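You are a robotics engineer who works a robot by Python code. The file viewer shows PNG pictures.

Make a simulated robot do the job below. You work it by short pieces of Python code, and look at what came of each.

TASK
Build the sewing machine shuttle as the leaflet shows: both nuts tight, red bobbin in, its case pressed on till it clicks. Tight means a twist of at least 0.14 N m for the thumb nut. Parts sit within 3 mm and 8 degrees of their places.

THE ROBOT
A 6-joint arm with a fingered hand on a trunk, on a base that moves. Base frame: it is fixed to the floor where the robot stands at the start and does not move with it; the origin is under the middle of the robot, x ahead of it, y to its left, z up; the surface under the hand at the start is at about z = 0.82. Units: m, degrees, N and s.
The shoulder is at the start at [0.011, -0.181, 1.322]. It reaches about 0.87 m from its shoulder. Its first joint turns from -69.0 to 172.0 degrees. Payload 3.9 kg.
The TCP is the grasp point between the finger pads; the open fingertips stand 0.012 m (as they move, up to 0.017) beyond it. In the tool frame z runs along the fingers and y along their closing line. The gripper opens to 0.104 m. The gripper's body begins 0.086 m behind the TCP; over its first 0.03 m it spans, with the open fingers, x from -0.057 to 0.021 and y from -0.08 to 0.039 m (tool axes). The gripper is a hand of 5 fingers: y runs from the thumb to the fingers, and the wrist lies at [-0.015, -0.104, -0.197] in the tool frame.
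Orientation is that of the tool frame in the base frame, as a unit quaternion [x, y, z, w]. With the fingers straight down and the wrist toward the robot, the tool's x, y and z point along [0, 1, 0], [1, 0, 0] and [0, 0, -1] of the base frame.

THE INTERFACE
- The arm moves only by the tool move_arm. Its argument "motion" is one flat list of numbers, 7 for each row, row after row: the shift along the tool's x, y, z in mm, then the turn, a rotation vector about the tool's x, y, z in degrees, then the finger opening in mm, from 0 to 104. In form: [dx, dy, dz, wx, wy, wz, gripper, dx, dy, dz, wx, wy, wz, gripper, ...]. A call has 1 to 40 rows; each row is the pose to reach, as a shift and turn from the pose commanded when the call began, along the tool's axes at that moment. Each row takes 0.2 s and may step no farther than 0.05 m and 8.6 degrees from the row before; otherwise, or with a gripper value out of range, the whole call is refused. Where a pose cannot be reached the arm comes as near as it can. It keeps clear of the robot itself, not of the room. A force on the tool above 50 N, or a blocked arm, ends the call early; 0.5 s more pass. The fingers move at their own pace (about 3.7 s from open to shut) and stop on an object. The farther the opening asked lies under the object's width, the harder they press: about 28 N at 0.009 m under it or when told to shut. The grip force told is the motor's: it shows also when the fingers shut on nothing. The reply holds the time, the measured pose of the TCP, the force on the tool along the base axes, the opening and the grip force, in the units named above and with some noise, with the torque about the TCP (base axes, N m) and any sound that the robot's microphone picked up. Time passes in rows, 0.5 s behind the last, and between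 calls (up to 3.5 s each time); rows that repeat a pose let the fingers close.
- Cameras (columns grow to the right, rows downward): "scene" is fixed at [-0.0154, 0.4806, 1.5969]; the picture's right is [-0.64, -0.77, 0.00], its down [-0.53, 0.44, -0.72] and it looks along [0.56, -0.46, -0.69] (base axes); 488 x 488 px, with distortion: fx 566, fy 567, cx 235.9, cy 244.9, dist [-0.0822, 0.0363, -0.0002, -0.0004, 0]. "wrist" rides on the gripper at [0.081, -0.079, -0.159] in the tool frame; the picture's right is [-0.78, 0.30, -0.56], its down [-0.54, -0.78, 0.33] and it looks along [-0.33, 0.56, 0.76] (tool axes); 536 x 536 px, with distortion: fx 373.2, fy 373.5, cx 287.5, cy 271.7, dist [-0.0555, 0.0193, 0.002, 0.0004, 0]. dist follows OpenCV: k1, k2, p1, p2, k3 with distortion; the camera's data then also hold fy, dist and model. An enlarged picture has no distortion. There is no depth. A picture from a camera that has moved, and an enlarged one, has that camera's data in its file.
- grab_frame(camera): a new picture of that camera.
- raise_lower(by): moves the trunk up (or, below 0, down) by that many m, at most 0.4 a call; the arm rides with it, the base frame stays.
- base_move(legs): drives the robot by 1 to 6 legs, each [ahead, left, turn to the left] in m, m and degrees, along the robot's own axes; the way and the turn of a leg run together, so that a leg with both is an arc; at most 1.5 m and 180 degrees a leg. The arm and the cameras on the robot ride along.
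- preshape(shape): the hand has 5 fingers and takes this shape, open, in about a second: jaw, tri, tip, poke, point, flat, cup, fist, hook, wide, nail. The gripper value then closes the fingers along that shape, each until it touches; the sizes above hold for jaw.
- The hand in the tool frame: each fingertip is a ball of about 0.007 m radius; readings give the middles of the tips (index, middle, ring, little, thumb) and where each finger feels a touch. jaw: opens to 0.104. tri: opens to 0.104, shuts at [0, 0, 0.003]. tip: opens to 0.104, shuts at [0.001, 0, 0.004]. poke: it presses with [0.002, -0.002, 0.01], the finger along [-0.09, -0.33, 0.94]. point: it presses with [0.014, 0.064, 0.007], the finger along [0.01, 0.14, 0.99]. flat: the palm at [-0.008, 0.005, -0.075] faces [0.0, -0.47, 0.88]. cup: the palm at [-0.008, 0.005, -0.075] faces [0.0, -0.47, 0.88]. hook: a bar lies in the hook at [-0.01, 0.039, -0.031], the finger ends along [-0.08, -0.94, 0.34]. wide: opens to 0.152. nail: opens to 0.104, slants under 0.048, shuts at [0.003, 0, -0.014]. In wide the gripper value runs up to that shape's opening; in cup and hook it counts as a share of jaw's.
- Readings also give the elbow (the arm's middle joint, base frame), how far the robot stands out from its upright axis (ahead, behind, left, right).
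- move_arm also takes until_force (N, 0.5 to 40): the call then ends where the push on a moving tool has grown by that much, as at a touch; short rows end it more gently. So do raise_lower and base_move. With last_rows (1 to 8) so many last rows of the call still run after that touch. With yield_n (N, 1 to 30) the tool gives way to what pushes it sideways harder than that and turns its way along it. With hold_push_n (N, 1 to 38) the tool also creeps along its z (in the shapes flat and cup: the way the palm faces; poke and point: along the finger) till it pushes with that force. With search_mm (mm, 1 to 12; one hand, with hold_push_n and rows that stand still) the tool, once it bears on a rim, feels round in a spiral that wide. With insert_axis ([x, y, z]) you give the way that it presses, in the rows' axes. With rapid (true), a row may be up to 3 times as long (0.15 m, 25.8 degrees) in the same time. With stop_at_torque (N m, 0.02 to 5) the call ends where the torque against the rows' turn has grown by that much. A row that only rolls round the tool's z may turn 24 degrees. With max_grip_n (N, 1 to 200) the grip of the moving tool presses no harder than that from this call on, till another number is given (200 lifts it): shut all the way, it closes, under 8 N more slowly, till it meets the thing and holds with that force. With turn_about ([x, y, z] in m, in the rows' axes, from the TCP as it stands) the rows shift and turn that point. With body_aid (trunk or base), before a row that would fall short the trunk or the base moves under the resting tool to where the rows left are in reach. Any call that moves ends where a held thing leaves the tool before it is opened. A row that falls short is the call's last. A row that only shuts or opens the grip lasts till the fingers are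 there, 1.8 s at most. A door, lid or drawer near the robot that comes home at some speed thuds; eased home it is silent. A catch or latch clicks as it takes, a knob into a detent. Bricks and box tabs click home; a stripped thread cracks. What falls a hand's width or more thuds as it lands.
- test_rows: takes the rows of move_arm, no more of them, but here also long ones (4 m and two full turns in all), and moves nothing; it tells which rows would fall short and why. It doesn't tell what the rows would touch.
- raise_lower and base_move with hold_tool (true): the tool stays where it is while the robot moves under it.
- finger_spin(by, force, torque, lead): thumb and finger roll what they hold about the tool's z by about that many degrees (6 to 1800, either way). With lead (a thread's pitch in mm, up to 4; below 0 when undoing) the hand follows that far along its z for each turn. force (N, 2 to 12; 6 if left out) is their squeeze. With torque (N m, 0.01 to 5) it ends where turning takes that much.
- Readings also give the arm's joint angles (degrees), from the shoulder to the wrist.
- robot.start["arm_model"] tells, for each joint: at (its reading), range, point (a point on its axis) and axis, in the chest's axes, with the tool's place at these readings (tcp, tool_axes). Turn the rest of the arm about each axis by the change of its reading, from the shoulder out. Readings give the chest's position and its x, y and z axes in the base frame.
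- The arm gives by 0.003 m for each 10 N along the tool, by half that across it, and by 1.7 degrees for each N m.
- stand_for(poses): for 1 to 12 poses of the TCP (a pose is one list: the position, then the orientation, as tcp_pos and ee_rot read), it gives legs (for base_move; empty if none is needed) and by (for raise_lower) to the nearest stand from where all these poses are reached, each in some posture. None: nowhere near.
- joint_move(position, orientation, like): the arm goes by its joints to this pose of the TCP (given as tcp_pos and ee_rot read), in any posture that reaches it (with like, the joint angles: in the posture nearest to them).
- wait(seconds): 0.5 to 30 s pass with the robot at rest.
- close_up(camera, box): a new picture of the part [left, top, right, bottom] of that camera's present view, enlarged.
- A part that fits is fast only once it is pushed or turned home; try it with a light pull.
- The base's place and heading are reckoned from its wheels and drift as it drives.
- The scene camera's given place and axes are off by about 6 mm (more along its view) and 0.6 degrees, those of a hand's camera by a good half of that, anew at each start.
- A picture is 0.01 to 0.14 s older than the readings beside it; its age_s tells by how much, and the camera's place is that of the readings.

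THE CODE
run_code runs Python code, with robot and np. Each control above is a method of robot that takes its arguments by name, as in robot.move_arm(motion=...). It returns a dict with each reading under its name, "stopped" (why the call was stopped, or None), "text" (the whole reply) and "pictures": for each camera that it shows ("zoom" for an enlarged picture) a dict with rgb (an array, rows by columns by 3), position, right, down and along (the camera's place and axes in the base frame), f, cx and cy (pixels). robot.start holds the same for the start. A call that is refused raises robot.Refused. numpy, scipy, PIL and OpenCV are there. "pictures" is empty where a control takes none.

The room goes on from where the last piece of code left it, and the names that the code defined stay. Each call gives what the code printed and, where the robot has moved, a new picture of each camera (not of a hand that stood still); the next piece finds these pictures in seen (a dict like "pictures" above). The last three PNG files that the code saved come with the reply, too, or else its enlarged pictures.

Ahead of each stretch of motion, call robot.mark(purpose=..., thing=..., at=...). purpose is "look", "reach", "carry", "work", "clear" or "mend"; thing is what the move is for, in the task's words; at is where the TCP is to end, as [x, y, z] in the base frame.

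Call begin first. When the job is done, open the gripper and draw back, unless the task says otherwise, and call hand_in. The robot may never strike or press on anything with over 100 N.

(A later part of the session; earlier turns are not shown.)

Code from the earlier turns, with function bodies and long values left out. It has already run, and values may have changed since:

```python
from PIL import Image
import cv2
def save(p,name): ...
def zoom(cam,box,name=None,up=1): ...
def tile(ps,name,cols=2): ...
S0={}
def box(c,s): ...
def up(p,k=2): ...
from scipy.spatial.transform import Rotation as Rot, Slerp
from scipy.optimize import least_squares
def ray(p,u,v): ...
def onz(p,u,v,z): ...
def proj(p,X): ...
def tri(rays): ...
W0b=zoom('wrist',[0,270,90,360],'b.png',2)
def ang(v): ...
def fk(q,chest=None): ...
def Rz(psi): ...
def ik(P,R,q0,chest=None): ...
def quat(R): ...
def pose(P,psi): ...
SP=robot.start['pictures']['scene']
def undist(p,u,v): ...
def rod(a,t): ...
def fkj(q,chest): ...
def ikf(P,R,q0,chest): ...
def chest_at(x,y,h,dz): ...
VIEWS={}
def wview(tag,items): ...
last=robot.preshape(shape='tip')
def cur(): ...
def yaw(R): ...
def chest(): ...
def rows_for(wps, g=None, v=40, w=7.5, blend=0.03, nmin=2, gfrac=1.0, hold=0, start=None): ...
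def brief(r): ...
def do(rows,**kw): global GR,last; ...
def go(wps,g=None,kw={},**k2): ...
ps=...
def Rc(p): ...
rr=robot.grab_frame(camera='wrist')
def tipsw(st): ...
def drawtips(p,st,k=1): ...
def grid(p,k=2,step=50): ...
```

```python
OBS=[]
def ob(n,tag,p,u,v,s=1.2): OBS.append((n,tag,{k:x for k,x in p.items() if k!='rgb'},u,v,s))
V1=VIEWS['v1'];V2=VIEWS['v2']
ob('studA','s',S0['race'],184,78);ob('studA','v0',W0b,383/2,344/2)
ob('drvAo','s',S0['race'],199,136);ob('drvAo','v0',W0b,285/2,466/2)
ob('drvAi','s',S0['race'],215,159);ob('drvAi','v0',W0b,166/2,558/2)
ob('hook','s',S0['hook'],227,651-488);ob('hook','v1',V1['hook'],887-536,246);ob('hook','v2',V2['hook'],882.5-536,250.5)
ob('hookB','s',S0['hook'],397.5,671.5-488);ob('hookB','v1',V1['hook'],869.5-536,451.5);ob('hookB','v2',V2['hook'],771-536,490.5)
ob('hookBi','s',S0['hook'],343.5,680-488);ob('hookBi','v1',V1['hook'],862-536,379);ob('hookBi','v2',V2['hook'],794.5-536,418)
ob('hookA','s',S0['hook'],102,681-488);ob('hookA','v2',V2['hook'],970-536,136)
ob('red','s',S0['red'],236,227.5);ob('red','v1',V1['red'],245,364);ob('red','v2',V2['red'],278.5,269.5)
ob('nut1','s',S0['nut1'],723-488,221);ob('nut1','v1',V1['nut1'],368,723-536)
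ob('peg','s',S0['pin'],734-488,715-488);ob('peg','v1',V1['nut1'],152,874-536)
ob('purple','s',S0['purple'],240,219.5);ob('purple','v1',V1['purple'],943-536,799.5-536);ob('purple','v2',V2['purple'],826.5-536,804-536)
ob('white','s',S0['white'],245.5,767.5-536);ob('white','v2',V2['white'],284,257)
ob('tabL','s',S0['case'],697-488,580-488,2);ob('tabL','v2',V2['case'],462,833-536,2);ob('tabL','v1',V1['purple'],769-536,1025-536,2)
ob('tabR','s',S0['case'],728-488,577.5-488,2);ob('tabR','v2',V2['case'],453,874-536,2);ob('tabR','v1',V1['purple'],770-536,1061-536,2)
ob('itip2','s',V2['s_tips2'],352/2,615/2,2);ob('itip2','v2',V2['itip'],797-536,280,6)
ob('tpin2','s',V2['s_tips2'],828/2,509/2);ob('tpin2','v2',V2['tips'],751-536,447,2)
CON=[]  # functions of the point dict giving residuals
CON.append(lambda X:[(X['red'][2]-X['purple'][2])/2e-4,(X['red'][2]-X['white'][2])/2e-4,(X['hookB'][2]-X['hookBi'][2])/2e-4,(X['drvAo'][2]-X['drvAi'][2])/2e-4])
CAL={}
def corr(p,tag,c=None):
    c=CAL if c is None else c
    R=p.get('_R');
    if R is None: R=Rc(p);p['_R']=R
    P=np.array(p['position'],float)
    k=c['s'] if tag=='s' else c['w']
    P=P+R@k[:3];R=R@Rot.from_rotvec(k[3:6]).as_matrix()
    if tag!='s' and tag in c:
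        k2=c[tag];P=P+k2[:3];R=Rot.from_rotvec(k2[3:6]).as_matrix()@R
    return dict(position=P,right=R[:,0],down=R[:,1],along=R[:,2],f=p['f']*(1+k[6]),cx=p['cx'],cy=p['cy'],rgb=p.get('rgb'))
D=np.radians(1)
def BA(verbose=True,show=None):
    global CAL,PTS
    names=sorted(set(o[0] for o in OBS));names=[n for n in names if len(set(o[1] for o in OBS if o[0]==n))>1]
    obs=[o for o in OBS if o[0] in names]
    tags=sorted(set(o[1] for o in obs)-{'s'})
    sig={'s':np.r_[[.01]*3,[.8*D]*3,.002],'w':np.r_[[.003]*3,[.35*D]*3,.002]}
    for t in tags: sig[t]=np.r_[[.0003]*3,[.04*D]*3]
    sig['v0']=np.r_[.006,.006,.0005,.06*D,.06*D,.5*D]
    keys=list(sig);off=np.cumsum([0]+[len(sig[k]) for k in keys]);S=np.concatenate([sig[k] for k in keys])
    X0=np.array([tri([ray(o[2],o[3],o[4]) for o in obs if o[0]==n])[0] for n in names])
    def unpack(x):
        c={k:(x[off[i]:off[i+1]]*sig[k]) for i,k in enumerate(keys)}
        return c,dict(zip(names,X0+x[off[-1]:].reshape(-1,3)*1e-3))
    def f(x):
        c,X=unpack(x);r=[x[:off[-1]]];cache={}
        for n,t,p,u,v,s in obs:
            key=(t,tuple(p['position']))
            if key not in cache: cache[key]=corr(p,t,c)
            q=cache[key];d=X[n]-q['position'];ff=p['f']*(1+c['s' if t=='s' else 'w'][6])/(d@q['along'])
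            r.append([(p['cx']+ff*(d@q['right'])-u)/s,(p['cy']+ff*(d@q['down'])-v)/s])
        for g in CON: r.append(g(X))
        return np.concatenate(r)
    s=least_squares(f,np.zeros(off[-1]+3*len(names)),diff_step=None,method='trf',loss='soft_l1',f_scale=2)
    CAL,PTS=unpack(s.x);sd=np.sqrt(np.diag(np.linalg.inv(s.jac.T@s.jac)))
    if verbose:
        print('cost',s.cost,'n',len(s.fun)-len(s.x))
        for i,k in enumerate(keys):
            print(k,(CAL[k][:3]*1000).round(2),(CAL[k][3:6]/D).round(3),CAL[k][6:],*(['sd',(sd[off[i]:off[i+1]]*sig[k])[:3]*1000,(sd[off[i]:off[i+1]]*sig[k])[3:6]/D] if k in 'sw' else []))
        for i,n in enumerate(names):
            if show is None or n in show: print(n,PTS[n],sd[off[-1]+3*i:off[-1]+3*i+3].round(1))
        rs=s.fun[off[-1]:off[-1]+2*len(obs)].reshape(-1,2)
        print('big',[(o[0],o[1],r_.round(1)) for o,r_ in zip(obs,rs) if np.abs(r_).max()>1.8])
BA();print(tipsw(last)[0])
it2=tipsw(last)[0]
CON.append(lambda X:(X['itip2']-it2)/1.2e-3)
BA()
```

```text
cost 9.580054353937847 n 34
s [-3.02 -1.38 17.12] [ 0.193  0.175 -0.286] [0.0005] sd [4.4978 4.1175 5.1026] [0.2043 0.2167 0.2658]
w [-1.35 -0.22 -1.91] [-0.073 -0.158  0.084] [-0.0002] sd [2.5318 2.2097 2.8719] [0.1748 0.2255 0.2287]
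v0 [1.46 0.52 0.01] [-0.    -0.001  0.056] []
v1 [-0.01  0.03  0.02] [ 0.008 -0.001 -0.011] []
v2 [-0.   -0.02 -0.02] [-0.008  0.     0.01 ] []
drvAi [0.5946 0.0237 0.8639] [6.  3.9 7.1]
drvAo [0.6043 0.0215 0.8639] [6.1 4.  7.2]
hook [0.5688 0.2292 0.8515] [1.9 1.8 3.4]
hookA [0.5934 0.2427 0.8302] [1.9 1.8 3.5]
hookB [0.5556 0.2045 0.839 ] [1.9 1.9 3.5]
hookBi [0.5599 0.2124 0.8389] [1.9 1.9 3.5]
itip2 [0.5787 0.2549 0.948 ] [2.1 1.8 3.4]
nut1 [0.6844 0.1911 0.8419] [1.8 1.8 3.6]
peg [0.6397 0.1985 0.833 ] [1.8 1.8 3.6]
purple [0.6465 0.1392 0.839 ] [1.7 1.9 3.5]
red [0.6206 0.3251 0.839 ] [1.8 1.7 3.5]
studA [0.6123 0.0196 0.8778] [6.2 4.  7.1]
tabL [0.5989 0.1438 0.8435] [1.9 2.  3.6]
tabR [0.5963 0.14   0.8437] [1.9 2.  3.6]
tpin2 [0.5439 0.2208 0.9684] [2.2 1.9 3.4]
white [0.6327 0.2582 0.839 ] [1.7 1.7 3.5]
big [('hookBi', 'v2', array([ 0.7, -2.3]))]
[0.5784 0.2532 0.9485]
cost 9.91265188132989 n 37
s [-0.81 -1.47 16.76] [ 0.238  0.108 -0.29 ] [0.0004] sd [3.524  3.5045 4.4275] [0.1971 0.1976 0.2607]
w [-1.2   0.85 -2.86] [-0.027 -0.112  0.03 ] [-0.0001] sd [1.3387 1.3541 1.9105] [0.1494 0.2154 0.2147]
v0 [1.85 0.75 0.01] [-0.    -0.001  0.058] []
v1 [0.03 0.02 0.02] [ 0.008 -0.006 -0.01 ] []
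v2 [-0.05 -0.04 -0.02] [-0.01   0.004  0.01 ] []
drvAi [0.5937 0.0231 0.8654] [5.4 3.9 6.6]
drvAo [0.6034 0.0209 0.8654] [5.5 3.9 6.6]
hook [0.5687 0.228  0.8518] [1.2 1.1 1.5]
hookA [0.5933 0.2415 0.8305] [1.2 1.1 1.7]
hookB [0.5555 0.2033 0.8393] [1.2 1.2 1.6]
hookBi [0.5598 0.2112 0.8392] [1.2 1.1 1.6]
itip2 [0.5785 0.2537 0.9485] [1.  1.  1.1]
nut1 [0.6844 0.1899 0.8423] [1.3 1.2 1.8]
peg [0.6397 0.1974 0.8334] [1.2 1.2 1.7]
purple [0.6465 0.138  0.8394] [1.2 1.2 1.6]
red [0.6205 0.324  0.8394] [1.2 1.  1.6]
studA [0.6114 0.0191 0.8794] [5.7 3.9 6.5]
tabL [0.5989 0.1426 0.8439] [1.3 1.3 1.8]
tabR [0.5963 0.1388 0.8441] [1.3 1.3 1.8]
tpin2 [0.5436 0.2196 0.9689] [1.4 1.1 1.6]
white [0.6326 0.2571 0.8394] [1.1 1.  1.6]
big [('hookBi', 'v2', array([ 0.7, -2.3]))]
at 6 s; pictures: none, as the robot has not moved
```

```python
robot.mark(purpose='reach',thing='shuttle hook',at=[0.569,0.228,0.850])
go([([.5693,.2278,.869],55)],g=15,v=25);
def wzoom(tag,items):
    # items: name -> (3D point, box size)
    p=robot.grab_frame(camera='wrist')['pictures']['wrist'];q=corr(p,'new')
    it={}
    for n,(X,s) in items.items():
        d=np.array(X)-q['position'];xc=np.array([[d@q['right'],d@q['down'],d@q['along']]])
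        K=np.array([[p['f'],0,p['cx']],[0,p['fy'],p['cy']],[0,0,1]])
        uv=cv2.projectPoints(xc,np.zeros(3),np.zeros(3),K,np.array(p['dist']))[0][0,0]
        it[n]=(uv,s)
    out=wview(tag,it);VIEWS[tag]['full']=p
    R=cur()[1];print('cam in tool',R.T@(p['position']-cur()[0]))
    return out
def szoom(X,s):
    q=corr(SP,'s');d=np.array(X)-q['position'];xc=np.array([[d@q['right'],d@q['down'],d@q['along']]])
    K=np.array([[SP['f'],0,SP['cx']],[0,SP['fy'],SP['cy']],[0,0,1]])
    uv=cv2.projectPoints(xc,np.zeros(3),np.zeros(3),K,np.array(SP['dist']))[0][0,0]
    return zoom('scene',box(uv,s))
```

```text
rows 6 margin 31.3
t 7.6 stop: None tcp [0.5658, 0.2269, 0.8704] yaw 55.0 z [ 0.001  0.002 -1.   ] F [0.7, -0.3, 1.0] T [-0.02, -0.01, -0.04] grip 0.0154 0.0
   fingertips: [[-0.0002, 0.0144, 0.004], [-0.0086, -0.0047, -0.0465], [-0.0246, -0.007, -0.0554], [-0.0369, -0.0089, -0.0619], [-0.0001, -0.0153, 0.0032]] | joint angles: [19.6, 11.7, 0.0, 87.1, 27.1, -72.7, -25.3] | joints allow a turn about the tool's z of: [150.0, -70.0] | chest position: [-0.0536, 0.1632, 1.3214]
at 8 s; pictures: scene, wrist
```

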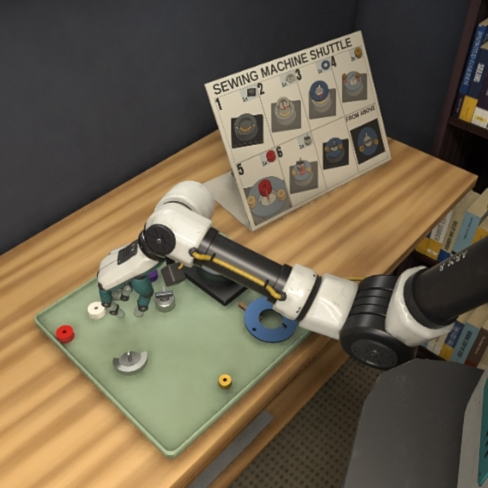

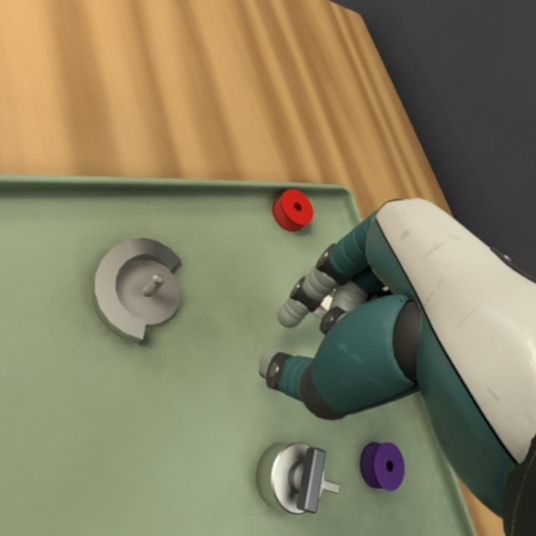

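```python
ps=wzoom('v3',{'hook':(PTS['hook']-[0,0,.012],150),'red':(PTS['red'],80),'white':(PTS['white'],80),'purple':(PTS['purple'],80),'tab':(PTS['tabL'],80)})
V3=VIEWS['v3'];V3['s']=szoom(cur()[0]-[0,0,.008],60)
Image.fromarray(drawtips(corr(ps[0],'v3'),last,2)).save('a.png');tile(ps[1:],'b.png');Image.fromarray(drawtips(corr(V3['s'],'s'),last,2)).save('c.png')
print(proj(corr(ps[0],'v3'),[PTS[n] for n in('hook','hookA','hookB')])*2)
```

```text
cam in tool [ 0.082  -0.0783 -0.1566]
[[617.5009 503.0403]
 [686.7585 369.0713]
 [454.1832 871.2331]]
at 8 s; pictures: a.png, b.png, c.png
```

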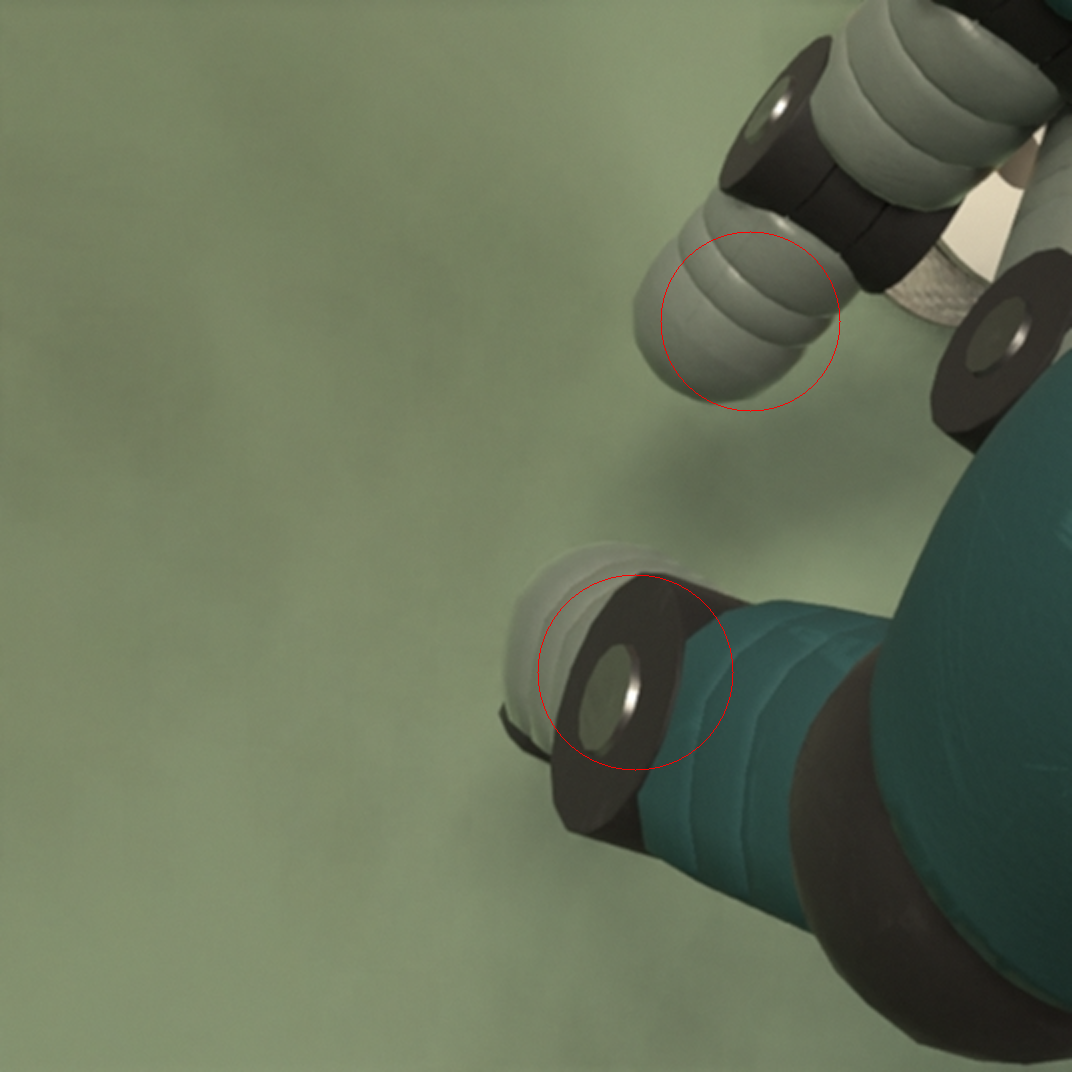

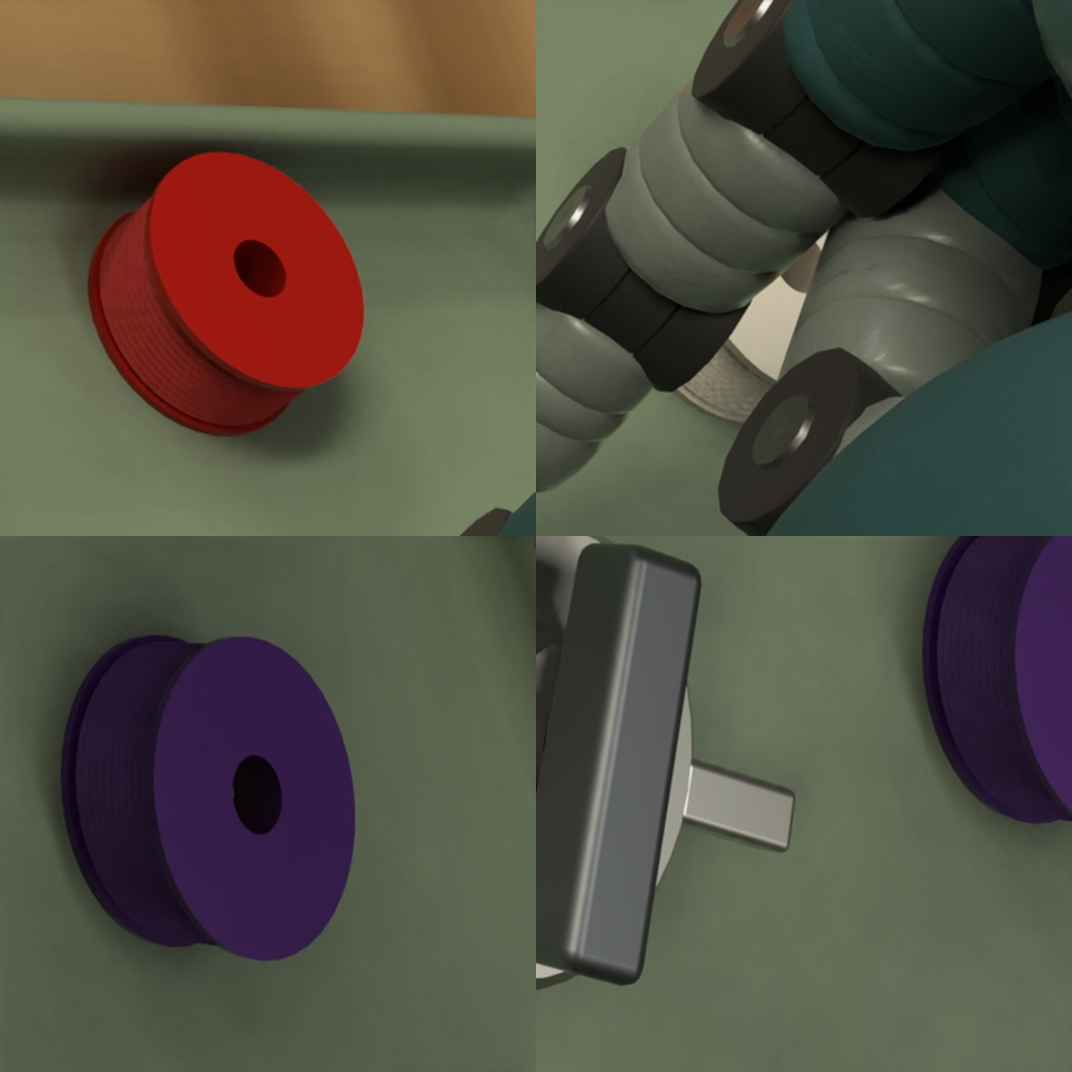

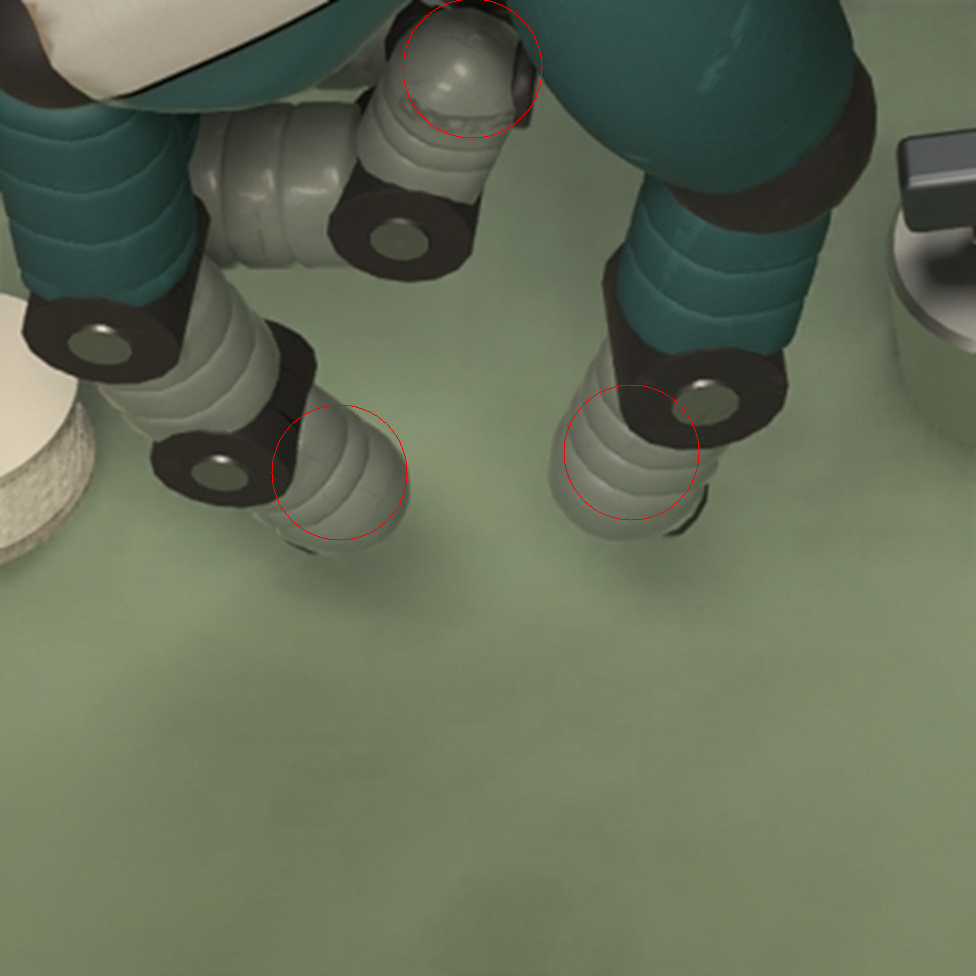

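```python
for i in range(2):
    last=robot.wait(seconds=0.5);brief(last)
    p=robot.grab_frame(camera='wrist')['pictures']['wrist'];print(p['position'],p['along'],cur()[1].T@(p['position']-cur()[0]))
print(V3['full']['position'],V3['full']['along'])
ob('red','v3',V3['red'],260,268);ob('purple','v3',V3['purple'],257,794.5-536);ob('tabL','v3',V3['tab'],795-536,792-536,2.5);ob('tabR','v3',V3['tab'],789-536,850-536,2.5)
ps=wview('v3b',{'hook':((140,290),140),'red':((295,210),80),'purple':((385,466),80),'tips':((280,342),110)})
V3b=VIEWS['v3b'];V3b['s']=zoom('scene',box((130,362),50))
tile(ps,'a.png');Image.fromarray(up(V3b['s'])).save('b.png')
```

```text
t 8.5 stop: None tcp [0.5659, 0.227, 0.8709] yaw 55.0 z [ 0.001  0.004 -1.   ] F [0.3, -0.2, -0.9] T [0.01, 0.0, -0.03] grip 0.0154 0.1
   mean force: [0.27, -0.61, -0.54] | fingertips: [[-0.0002, 0.0144, 0.004], [-0.0086, -0.0047, -0.0465], [-0.0246, -0.007, -0.0554], [-0.0369, -0.0089, -0.0619], [-0.0001, -0.0153, 0.0032]] | joint angles: [19.6, 11.7, 0.0, 87.2, 27.1, -72.8, -25.3] | chest position: [-0.0536, 0.1632, 1.3214]
[0.4536 0.2096 1.027 ] [ 0.593   0.265  -0.7603] [ 0.0822 -0.0781 -0.1563]
t 9.0 stop: None tcp [0.5659, 0.227, 0.8709] yaw 55.0 z [ 0.001  0.004 -1.   ] F [-0.3, 0.2, 1.1] T [0.0, 0.01, 0.0] grip 0.0154 0.0
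   mean force: [0.06, -0.27, -0.2] | fingertips: [[-0.0002, 0.0144, 0.004], [-0.0086, -0.0047, -0.0465], [-0.0246, -0.007, -0.0554], [-0.0369, -0.0089, -0.0619], [-0.0001, -0.0153, 0.0032]] | joint angles: [19.6, 11.7, 0.0, 87.2, 27.1, -72.8, -25.3] | chest position: [-0.0536, 0.1632, 1.3214]
[0.4537 0.2096 1.0271] [ 0.593   0.2651 -0.7603] [ 0.0821 -0.078  -0.1564]
[0.4536 0.2096 1.0269] [ 0.593   0.2649 -0.7604]
at 9 s; pictures: scene, wrist, a.png, b.png
```

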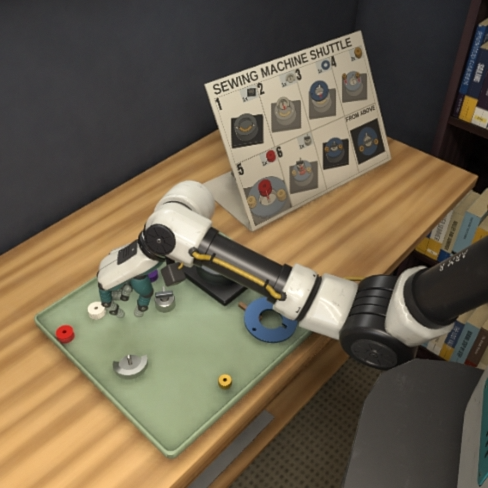

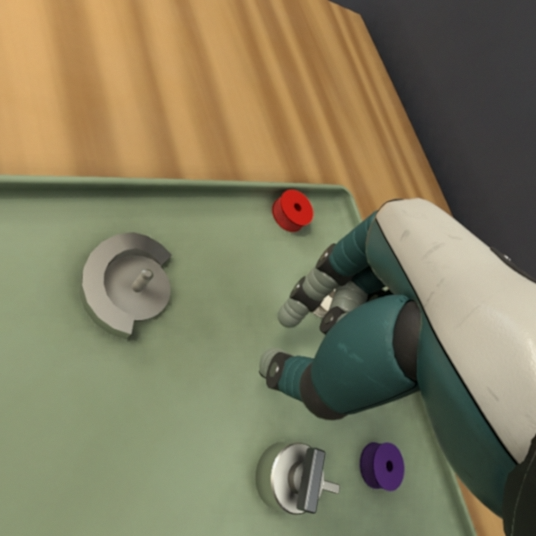

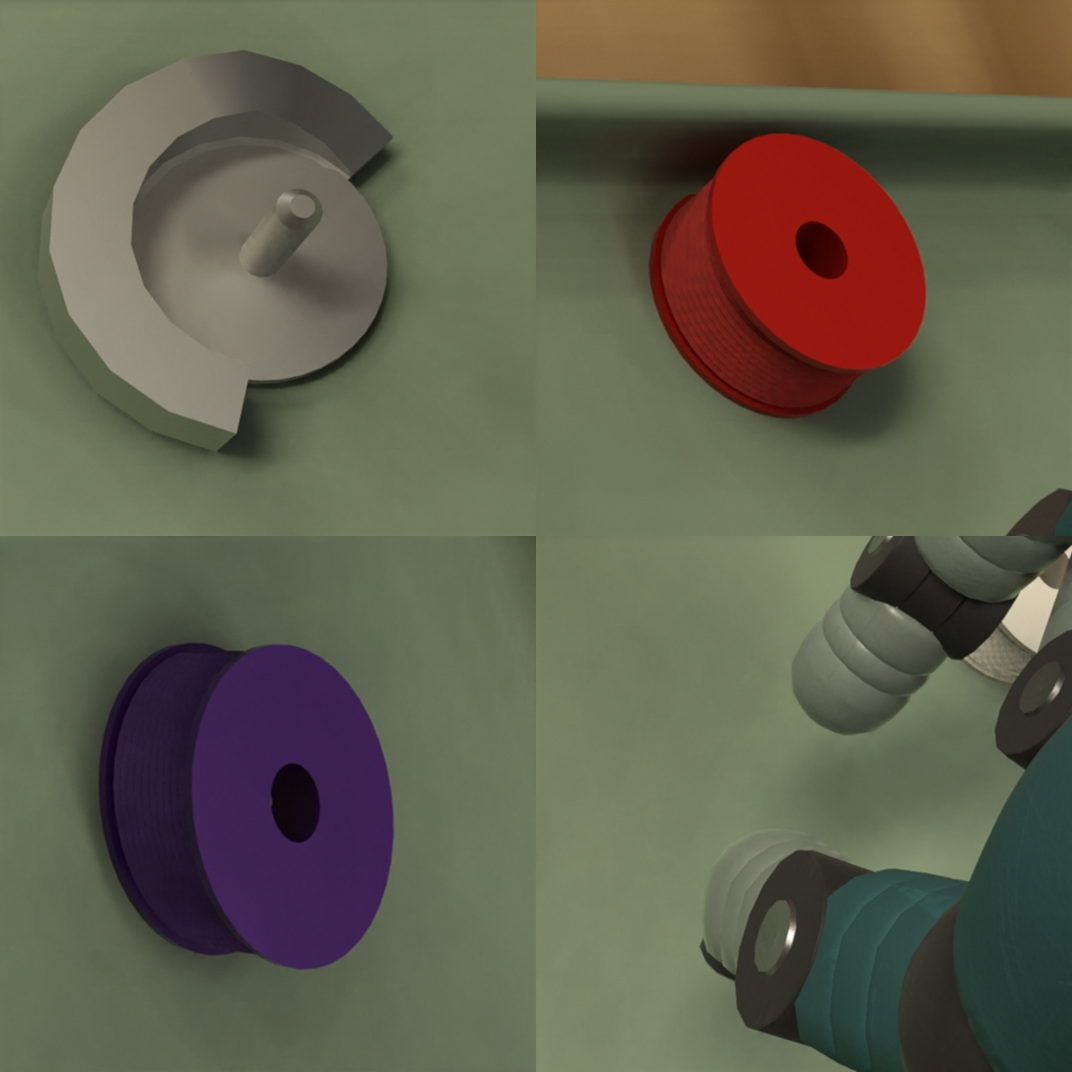

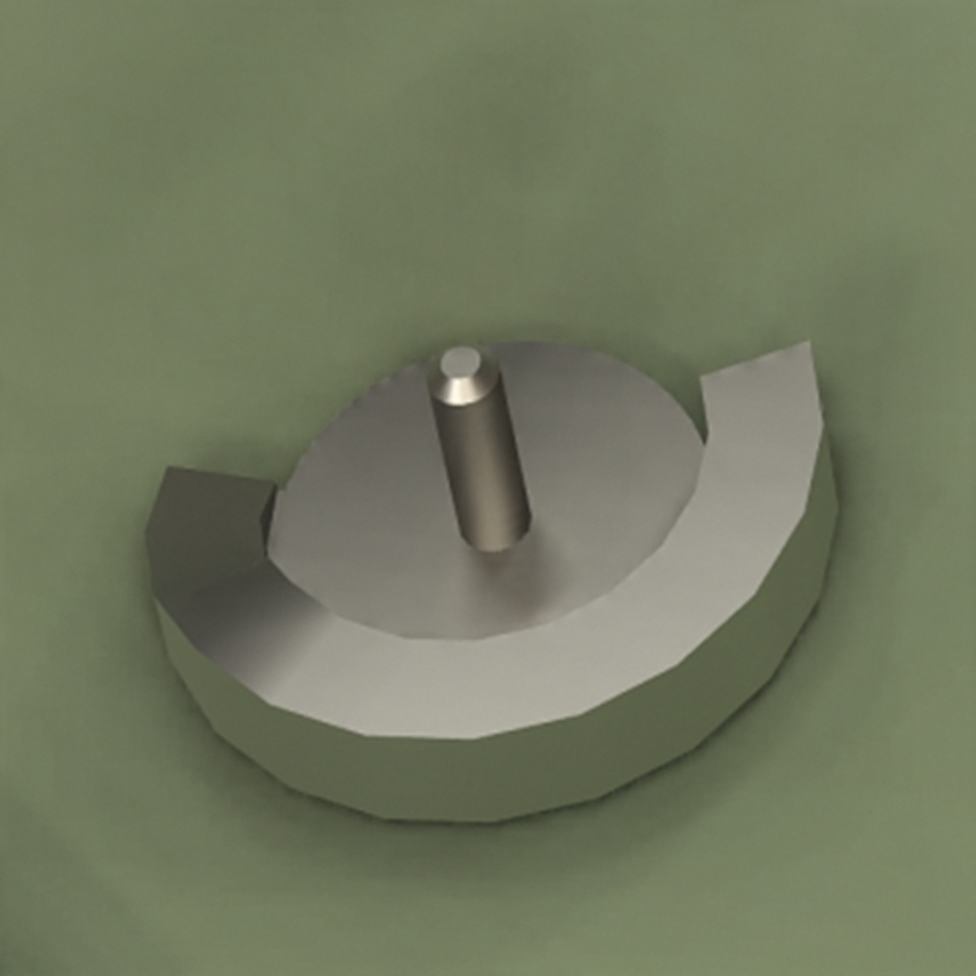

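```python
ob('red','v3b',V3b['red'],821.5-536,250);ob('purple','v3b',V3b['purple'],295,802.5-536)
for n,a,b in [('h2',(303,207),(460.5,362.5)),('h2A',(393,137),(168,466)),('h2B',(236.5,433.5),(808.5,340.5)),('h2Bi',None,(700.5,377))]:
    if a: ob(n,'v3b',V3b['hook'],*a);ob(n,'s',V3b['s'],b[0]/2,b[1]/2)
ob('itip3','v3',V3['hook'],716/2,319/2,2);ob('itip3','s',V3['s'],343/2,487/2,2)
ob('tpin3','v3',V3['hook'],610/2,698/2);ob('tpin3','s',V3['s'],705/2,402/2)
ob('ipin3','v3',V3['hook'],767/2,111/2);ob('ipin3','s',V3['s'],220/2,472/2)
ob('mpin3','v3',V3['hook'],997/2,336/2);ob('mpin3','s',V3['s'],399/2,239/2)
CON[:]=CON[:1]
CON.append(lambda X:[(X['h2'][2]-X['hook'][2])/2e-4,(X['h2B'][2]-X['hookB'][2])/2e-4])
it3=tipsw(last)[0]
CON.append(lambda X:np.r_[X['itip2']-it2,X['itip3']-it3]/2e-3)
BA();print(it2,it3)
last=robot.wait(seconds=0.5)
p=zoom('wrist',box((140,290),140));tile([V3b['hook'],p],'a.png')
```

```text
cost 14.788725900039442 n 61
s [-0.86 -0.8  15.85] [ 0.29   0.11  -0.178] [0.0005] sd [3.2771 3.0072 3.7588] [0.1593 0.1745 0.229 ]
w [-0.06  0.8  -3.88] [ 0.039 -0.133  0.17 ] [-0.0002] sd [1.3778 1.3766 1.6909] [0.1296 0.1847 0.1911]
v0 [1.24 0.37 0.01] [-0.    -0.     0.052] []
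v1 [0.02 0.05 0.06] [ 0.006 -0.007 -0.015] []
v2 [-0.16  0.11 -0.24] [0.003 0.011 0.028] []
v3 [ 0.13 -0.11  0.11] [-0.004  0.001 -0.012] []
v3b [ 0.01 -0.08  0.08] [-0.005 -0.005 -0.001] []
drvAi [0.5938 0.0231 0.8658] [5.3 3.8 6.5]
drvAo [0.6035 0.0208 0.8658] [5.4 3.9 6.5]
h2 [0.5039 0.2697 0.8526] [1.3 1.2 1.5]
h2A [0.5248 0.2882 0.8319] [1.2 1.2 1.5]
h2B [0.4959 0.2429 0.8404] [1.3 1.3 1.5]
hook [0.5687 0.2282 0.8527] [1.1 1.1 1.5]
hookA [0.5933 0.2418 0.8315] [1.2 1.1 1.6]
hookB [0.5554 0.2036 0.8404] [1.2 1.2 1.5]
hookBi [0.5598 0.2115 0.8402] [1.2 1.2 1.5]
ipin3 [0.5723 0.252  0.8788] [1.2 1.1 1.6]
itip2 [0.5789 0.2539 0.949 ] [1.2 1.1 1.5]
itip3 [0.5732 0.2392 0.8658] [1.2 1.1 1.5]
mpin3 [0.5697 0.2295 0.9003] [1.3 1.1 1.6]
nut1 [0.6843 0.1902 0.8435] [1.3 1.2 1.8]
peg [0.6396 0.1976 0.8345] [1.2 1.2 1.7]
purple [0.6462 0.1383 0.8406] [1.2 1.2 1.5]
red [0.6206 0.3243 0.8406] [1.2 1.1 1.5]
studA [0.6115 0.019  0.8797] [5.6 3.9 6.4]
tabL [0.5987 0.1429 0.8449] [1.3 1.2 1.7]
tabR [0.5961 0.1392 0.8454] [1.3 1.2 1.7]
tpin2 [0.5443 0.2196 0.9689] [1.4 1.2 1.7]
tpin3 [0.5435 0.2121 0.8864] [1.3 1.2 1.6]
white [0.6325 0.2574 0.8406] [1.1 1.1 1.5]
big [('hookBi', 'v2', array([ 0.5, -2.5]))]
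[0.5784 0.2532 0.9485] [0.5743 0.2387 0.867 ]
at 10 s; pictures: scene, wrist, a.png
```

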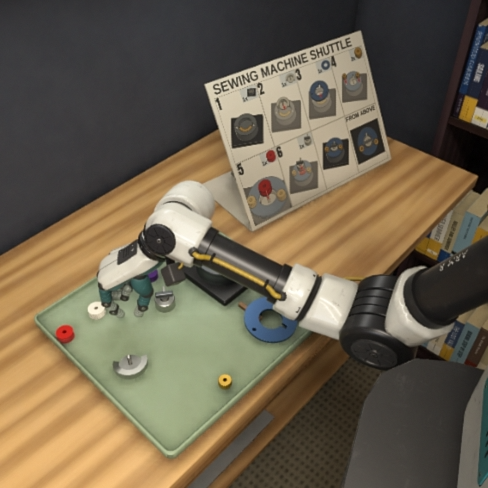

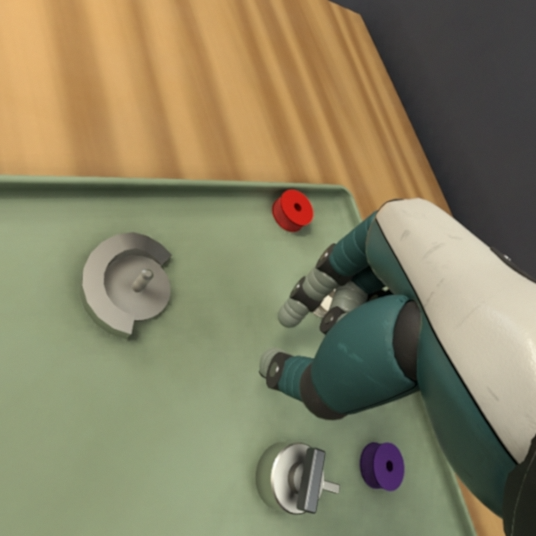

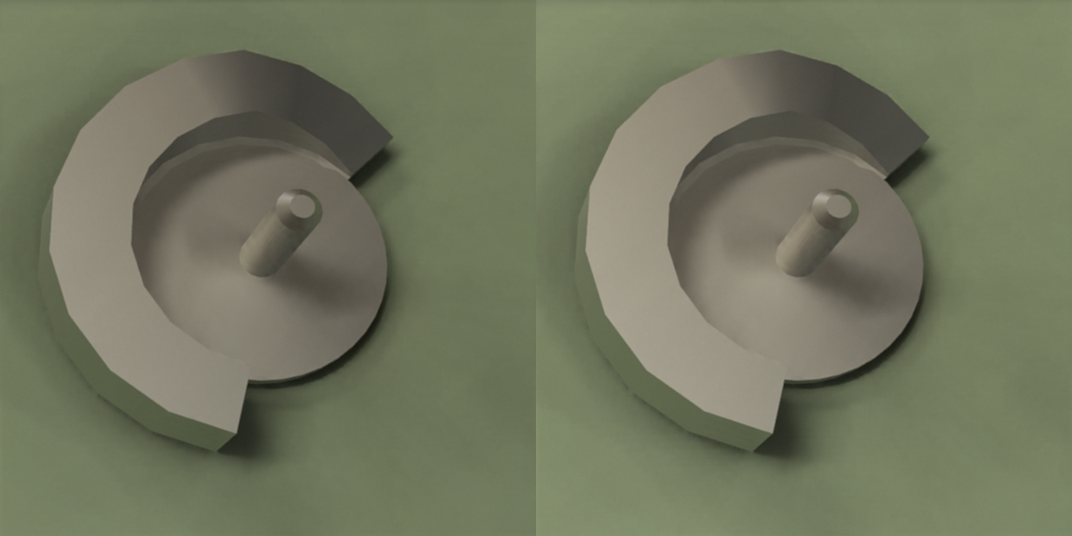

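```python
MP=np.array([0.081,-0.079,-0.159])
MR=Rot.from_matrix([Rot.from_quat(st['ee_rot']).as_matrix().T@Rc(p) for st,p in [(robot.start,robot.start['pictures']['wrist']),(V1['state'],V1['red']),(V2['state'],V2['red']),(V3['state'],V3['red']),(V3b['state'],V3b['red'])]]).mean().as_matrix()
def tool_of(p):
    R=Rc(p)@MR.T;return np.array(p['position'])-R@MP,R
_cache={}
def cur():
    if _cache.get('t')!=last['t']:
        _cache['t']=last['t'];_cache['v']=tool_of(robot.grab_frame(camera='wrist')['pictures']['wrist'])
    return _cache['v'][0].copy(),_cache['v'][1].copy()
def tipsv(V,key):
    P,R=tool_of(V[key]);return P+np.array(V['state']['fingertips'])@R.T
def tipsw(st):
    P,R=cur();return P+np.array(st['fingertips'])@R.T
it2=tipsv(V2,'red')[0];it3=tipsv(V3,'red')[0]
CON[2]=lambda X:np.r_[X['itip2']-it2,X['itip3']-it3]/1e-3
BA(show=['h2','h2A','h2B','itip2','itip3','red']);print(it2,it3)
LOG=[]
def go(wps,g=None,kw={},**k2):
    rows,mm=rows_for(wps,g,**k2)
    print('rows',len(rows),'margin',round(mm,1))
    assert mm>1
    r=do(rows,**kw);P,R=cur()
    print('   cam-tcp',P,'err mm',((P-np.array(wps[-1][0]))*1000).round(1),'yaw %.2f'%yaw(R),'z',R[:,2]);LOG.append((wps[-1],P,R,r['joint angles']))
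    return r
H=PTS['h2']
robot.mark(purpose='reach',thing='shuttle hook',at=[float(H[0]),float(H[1]),float(H[2]-.002)])
go([(H+[0,0,.014],57.5)],g=15,v=25);
```

```text
cost 14.213113386330548 n 61
s [-1.91  0.33 16.68] [ 0.262  0.145 -0.175] [0.0005] sd [2.8279 2.796  3.488 ] [0.1541 0.1656 0.2286]
w [-1.07  0.71 -2.36] [ 0.013 -0.158  0.2  ] [-0.0002] sd [0.9687 0.9329 1.3091] [0.1205 0.182  0.1858]
v0 [0.92 0.13 0.01] [-0.    -0.     0.051] []
v1 [-0.01  0.05  0.07] [ 0.005 -0.004 -0.015] []
v2 [-0.13  0.12 -0.25] [0.003 0.008 0.028] []
v3 [ 0.13 -0.1   0.1 ] [-0.003  0.001 -0.012] []
v3b [ 0.01 -0.07  0.07] [-0.005 -0.005 -0.001] []
h2 [0.5039 0.2703 0.8509] [0.9 0.8 1. ]
h2A [0.5248 0.2888 0.8301] [0.9 0.8 1.1]
h2B [0.4959 0.2436 0.8387] [0.9 0.8 1. ]
itip2 [0.5789 0.2545 0.9473] [0.8 0.7 0.8]
itip3 [0.5734 0.2398 0.8639] [0.8 0.7 0.8]
red [0.6206 0.3249 0.8388] [0.9 0.7 1. ]
big [('hookBi', 'v2', array([ 0.5, -2.5]))]
[0.5787 0.2543 0.9471] [0.5737 0.2399 0.864 ]
rows 5 margin 25.1
t 10.8 stop: None tcp [0.5038, 0.2673, 0.8655] yaw 57.4 z [ 0.001 -0.004 -1.   ] F [-0.2, 0.2, -0.4] T [0.0, 0.0, 0.03] grip 0.0154 0.1
   fingertips: [[-0.0002, 0.0144, 0.004], [-0.0086, -0.0047, -0.0465], [-0.0246, -0.007, -0.0554], [-0.0369, -0.0089, -0.0619], [-0.0001, -0.0153, 0.0032]] | joint angles: [13.9, 2.2, 0.0, 95.8, 18.2, -76.3, -26.0] | joints allow a turn about the tool's z of: [40.0, -110.0] | chest position: [-0.0555, 0.1643, 1.3213]
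   cam-tcp [0.5029 0.2685 0.8646] err mm [-1.  -1.8 -0.4] yaw 57.36 z [ 0.0006 -0.0052 -1.    ]
at 11 s; pictures: scene, wrist
```

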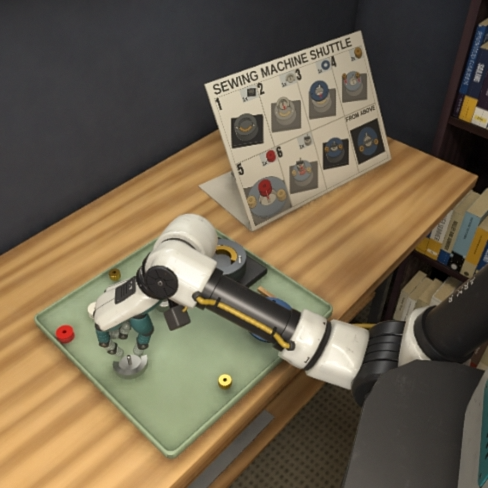

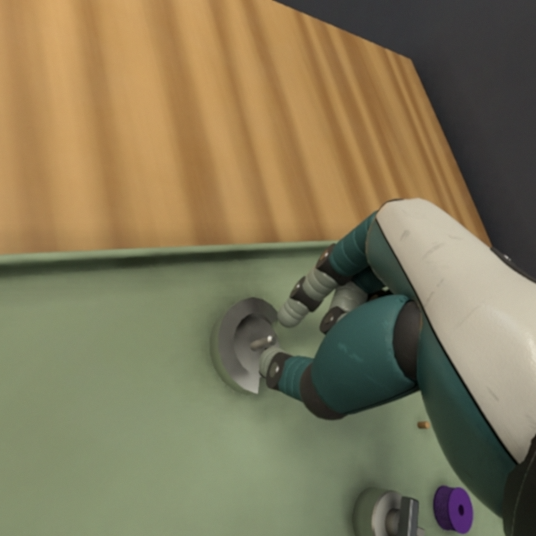

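```python
ps=wzoom('v4',{'hook':(PTS['h2']-[0,0,.006],140),'purple':(PTS['purple'],70),'peg':(PTS['peg'],70)})
V4=VIEWS['v4'];V4['s']=szoom(cur()[0]-[0,0,.012],60)
Image.fromarray(drawtips(corr(ps[0],'v4'),last,2)).save('a.png');tile(ps[1:],'b.png');Image.fromarray(drawtips(corr(V4['s'],'s'),last,2)).save('c.png')
print(proj(corr(ps[0],'v4'),[PTS[n] for n in('h2','h2A','h2B')])*2,proj(corr(ps[1],'v4'),PTS['purple']))
```

```text
cam in tool [ 0.081 -0.079 -0.159]
[[580.0189 513.5177]
 [622.4727 324.3213]
 [456.507  926.1231]] [[264.5197 322.7688]]
at 11 s; pictures: a.png, b.png, c.png
```

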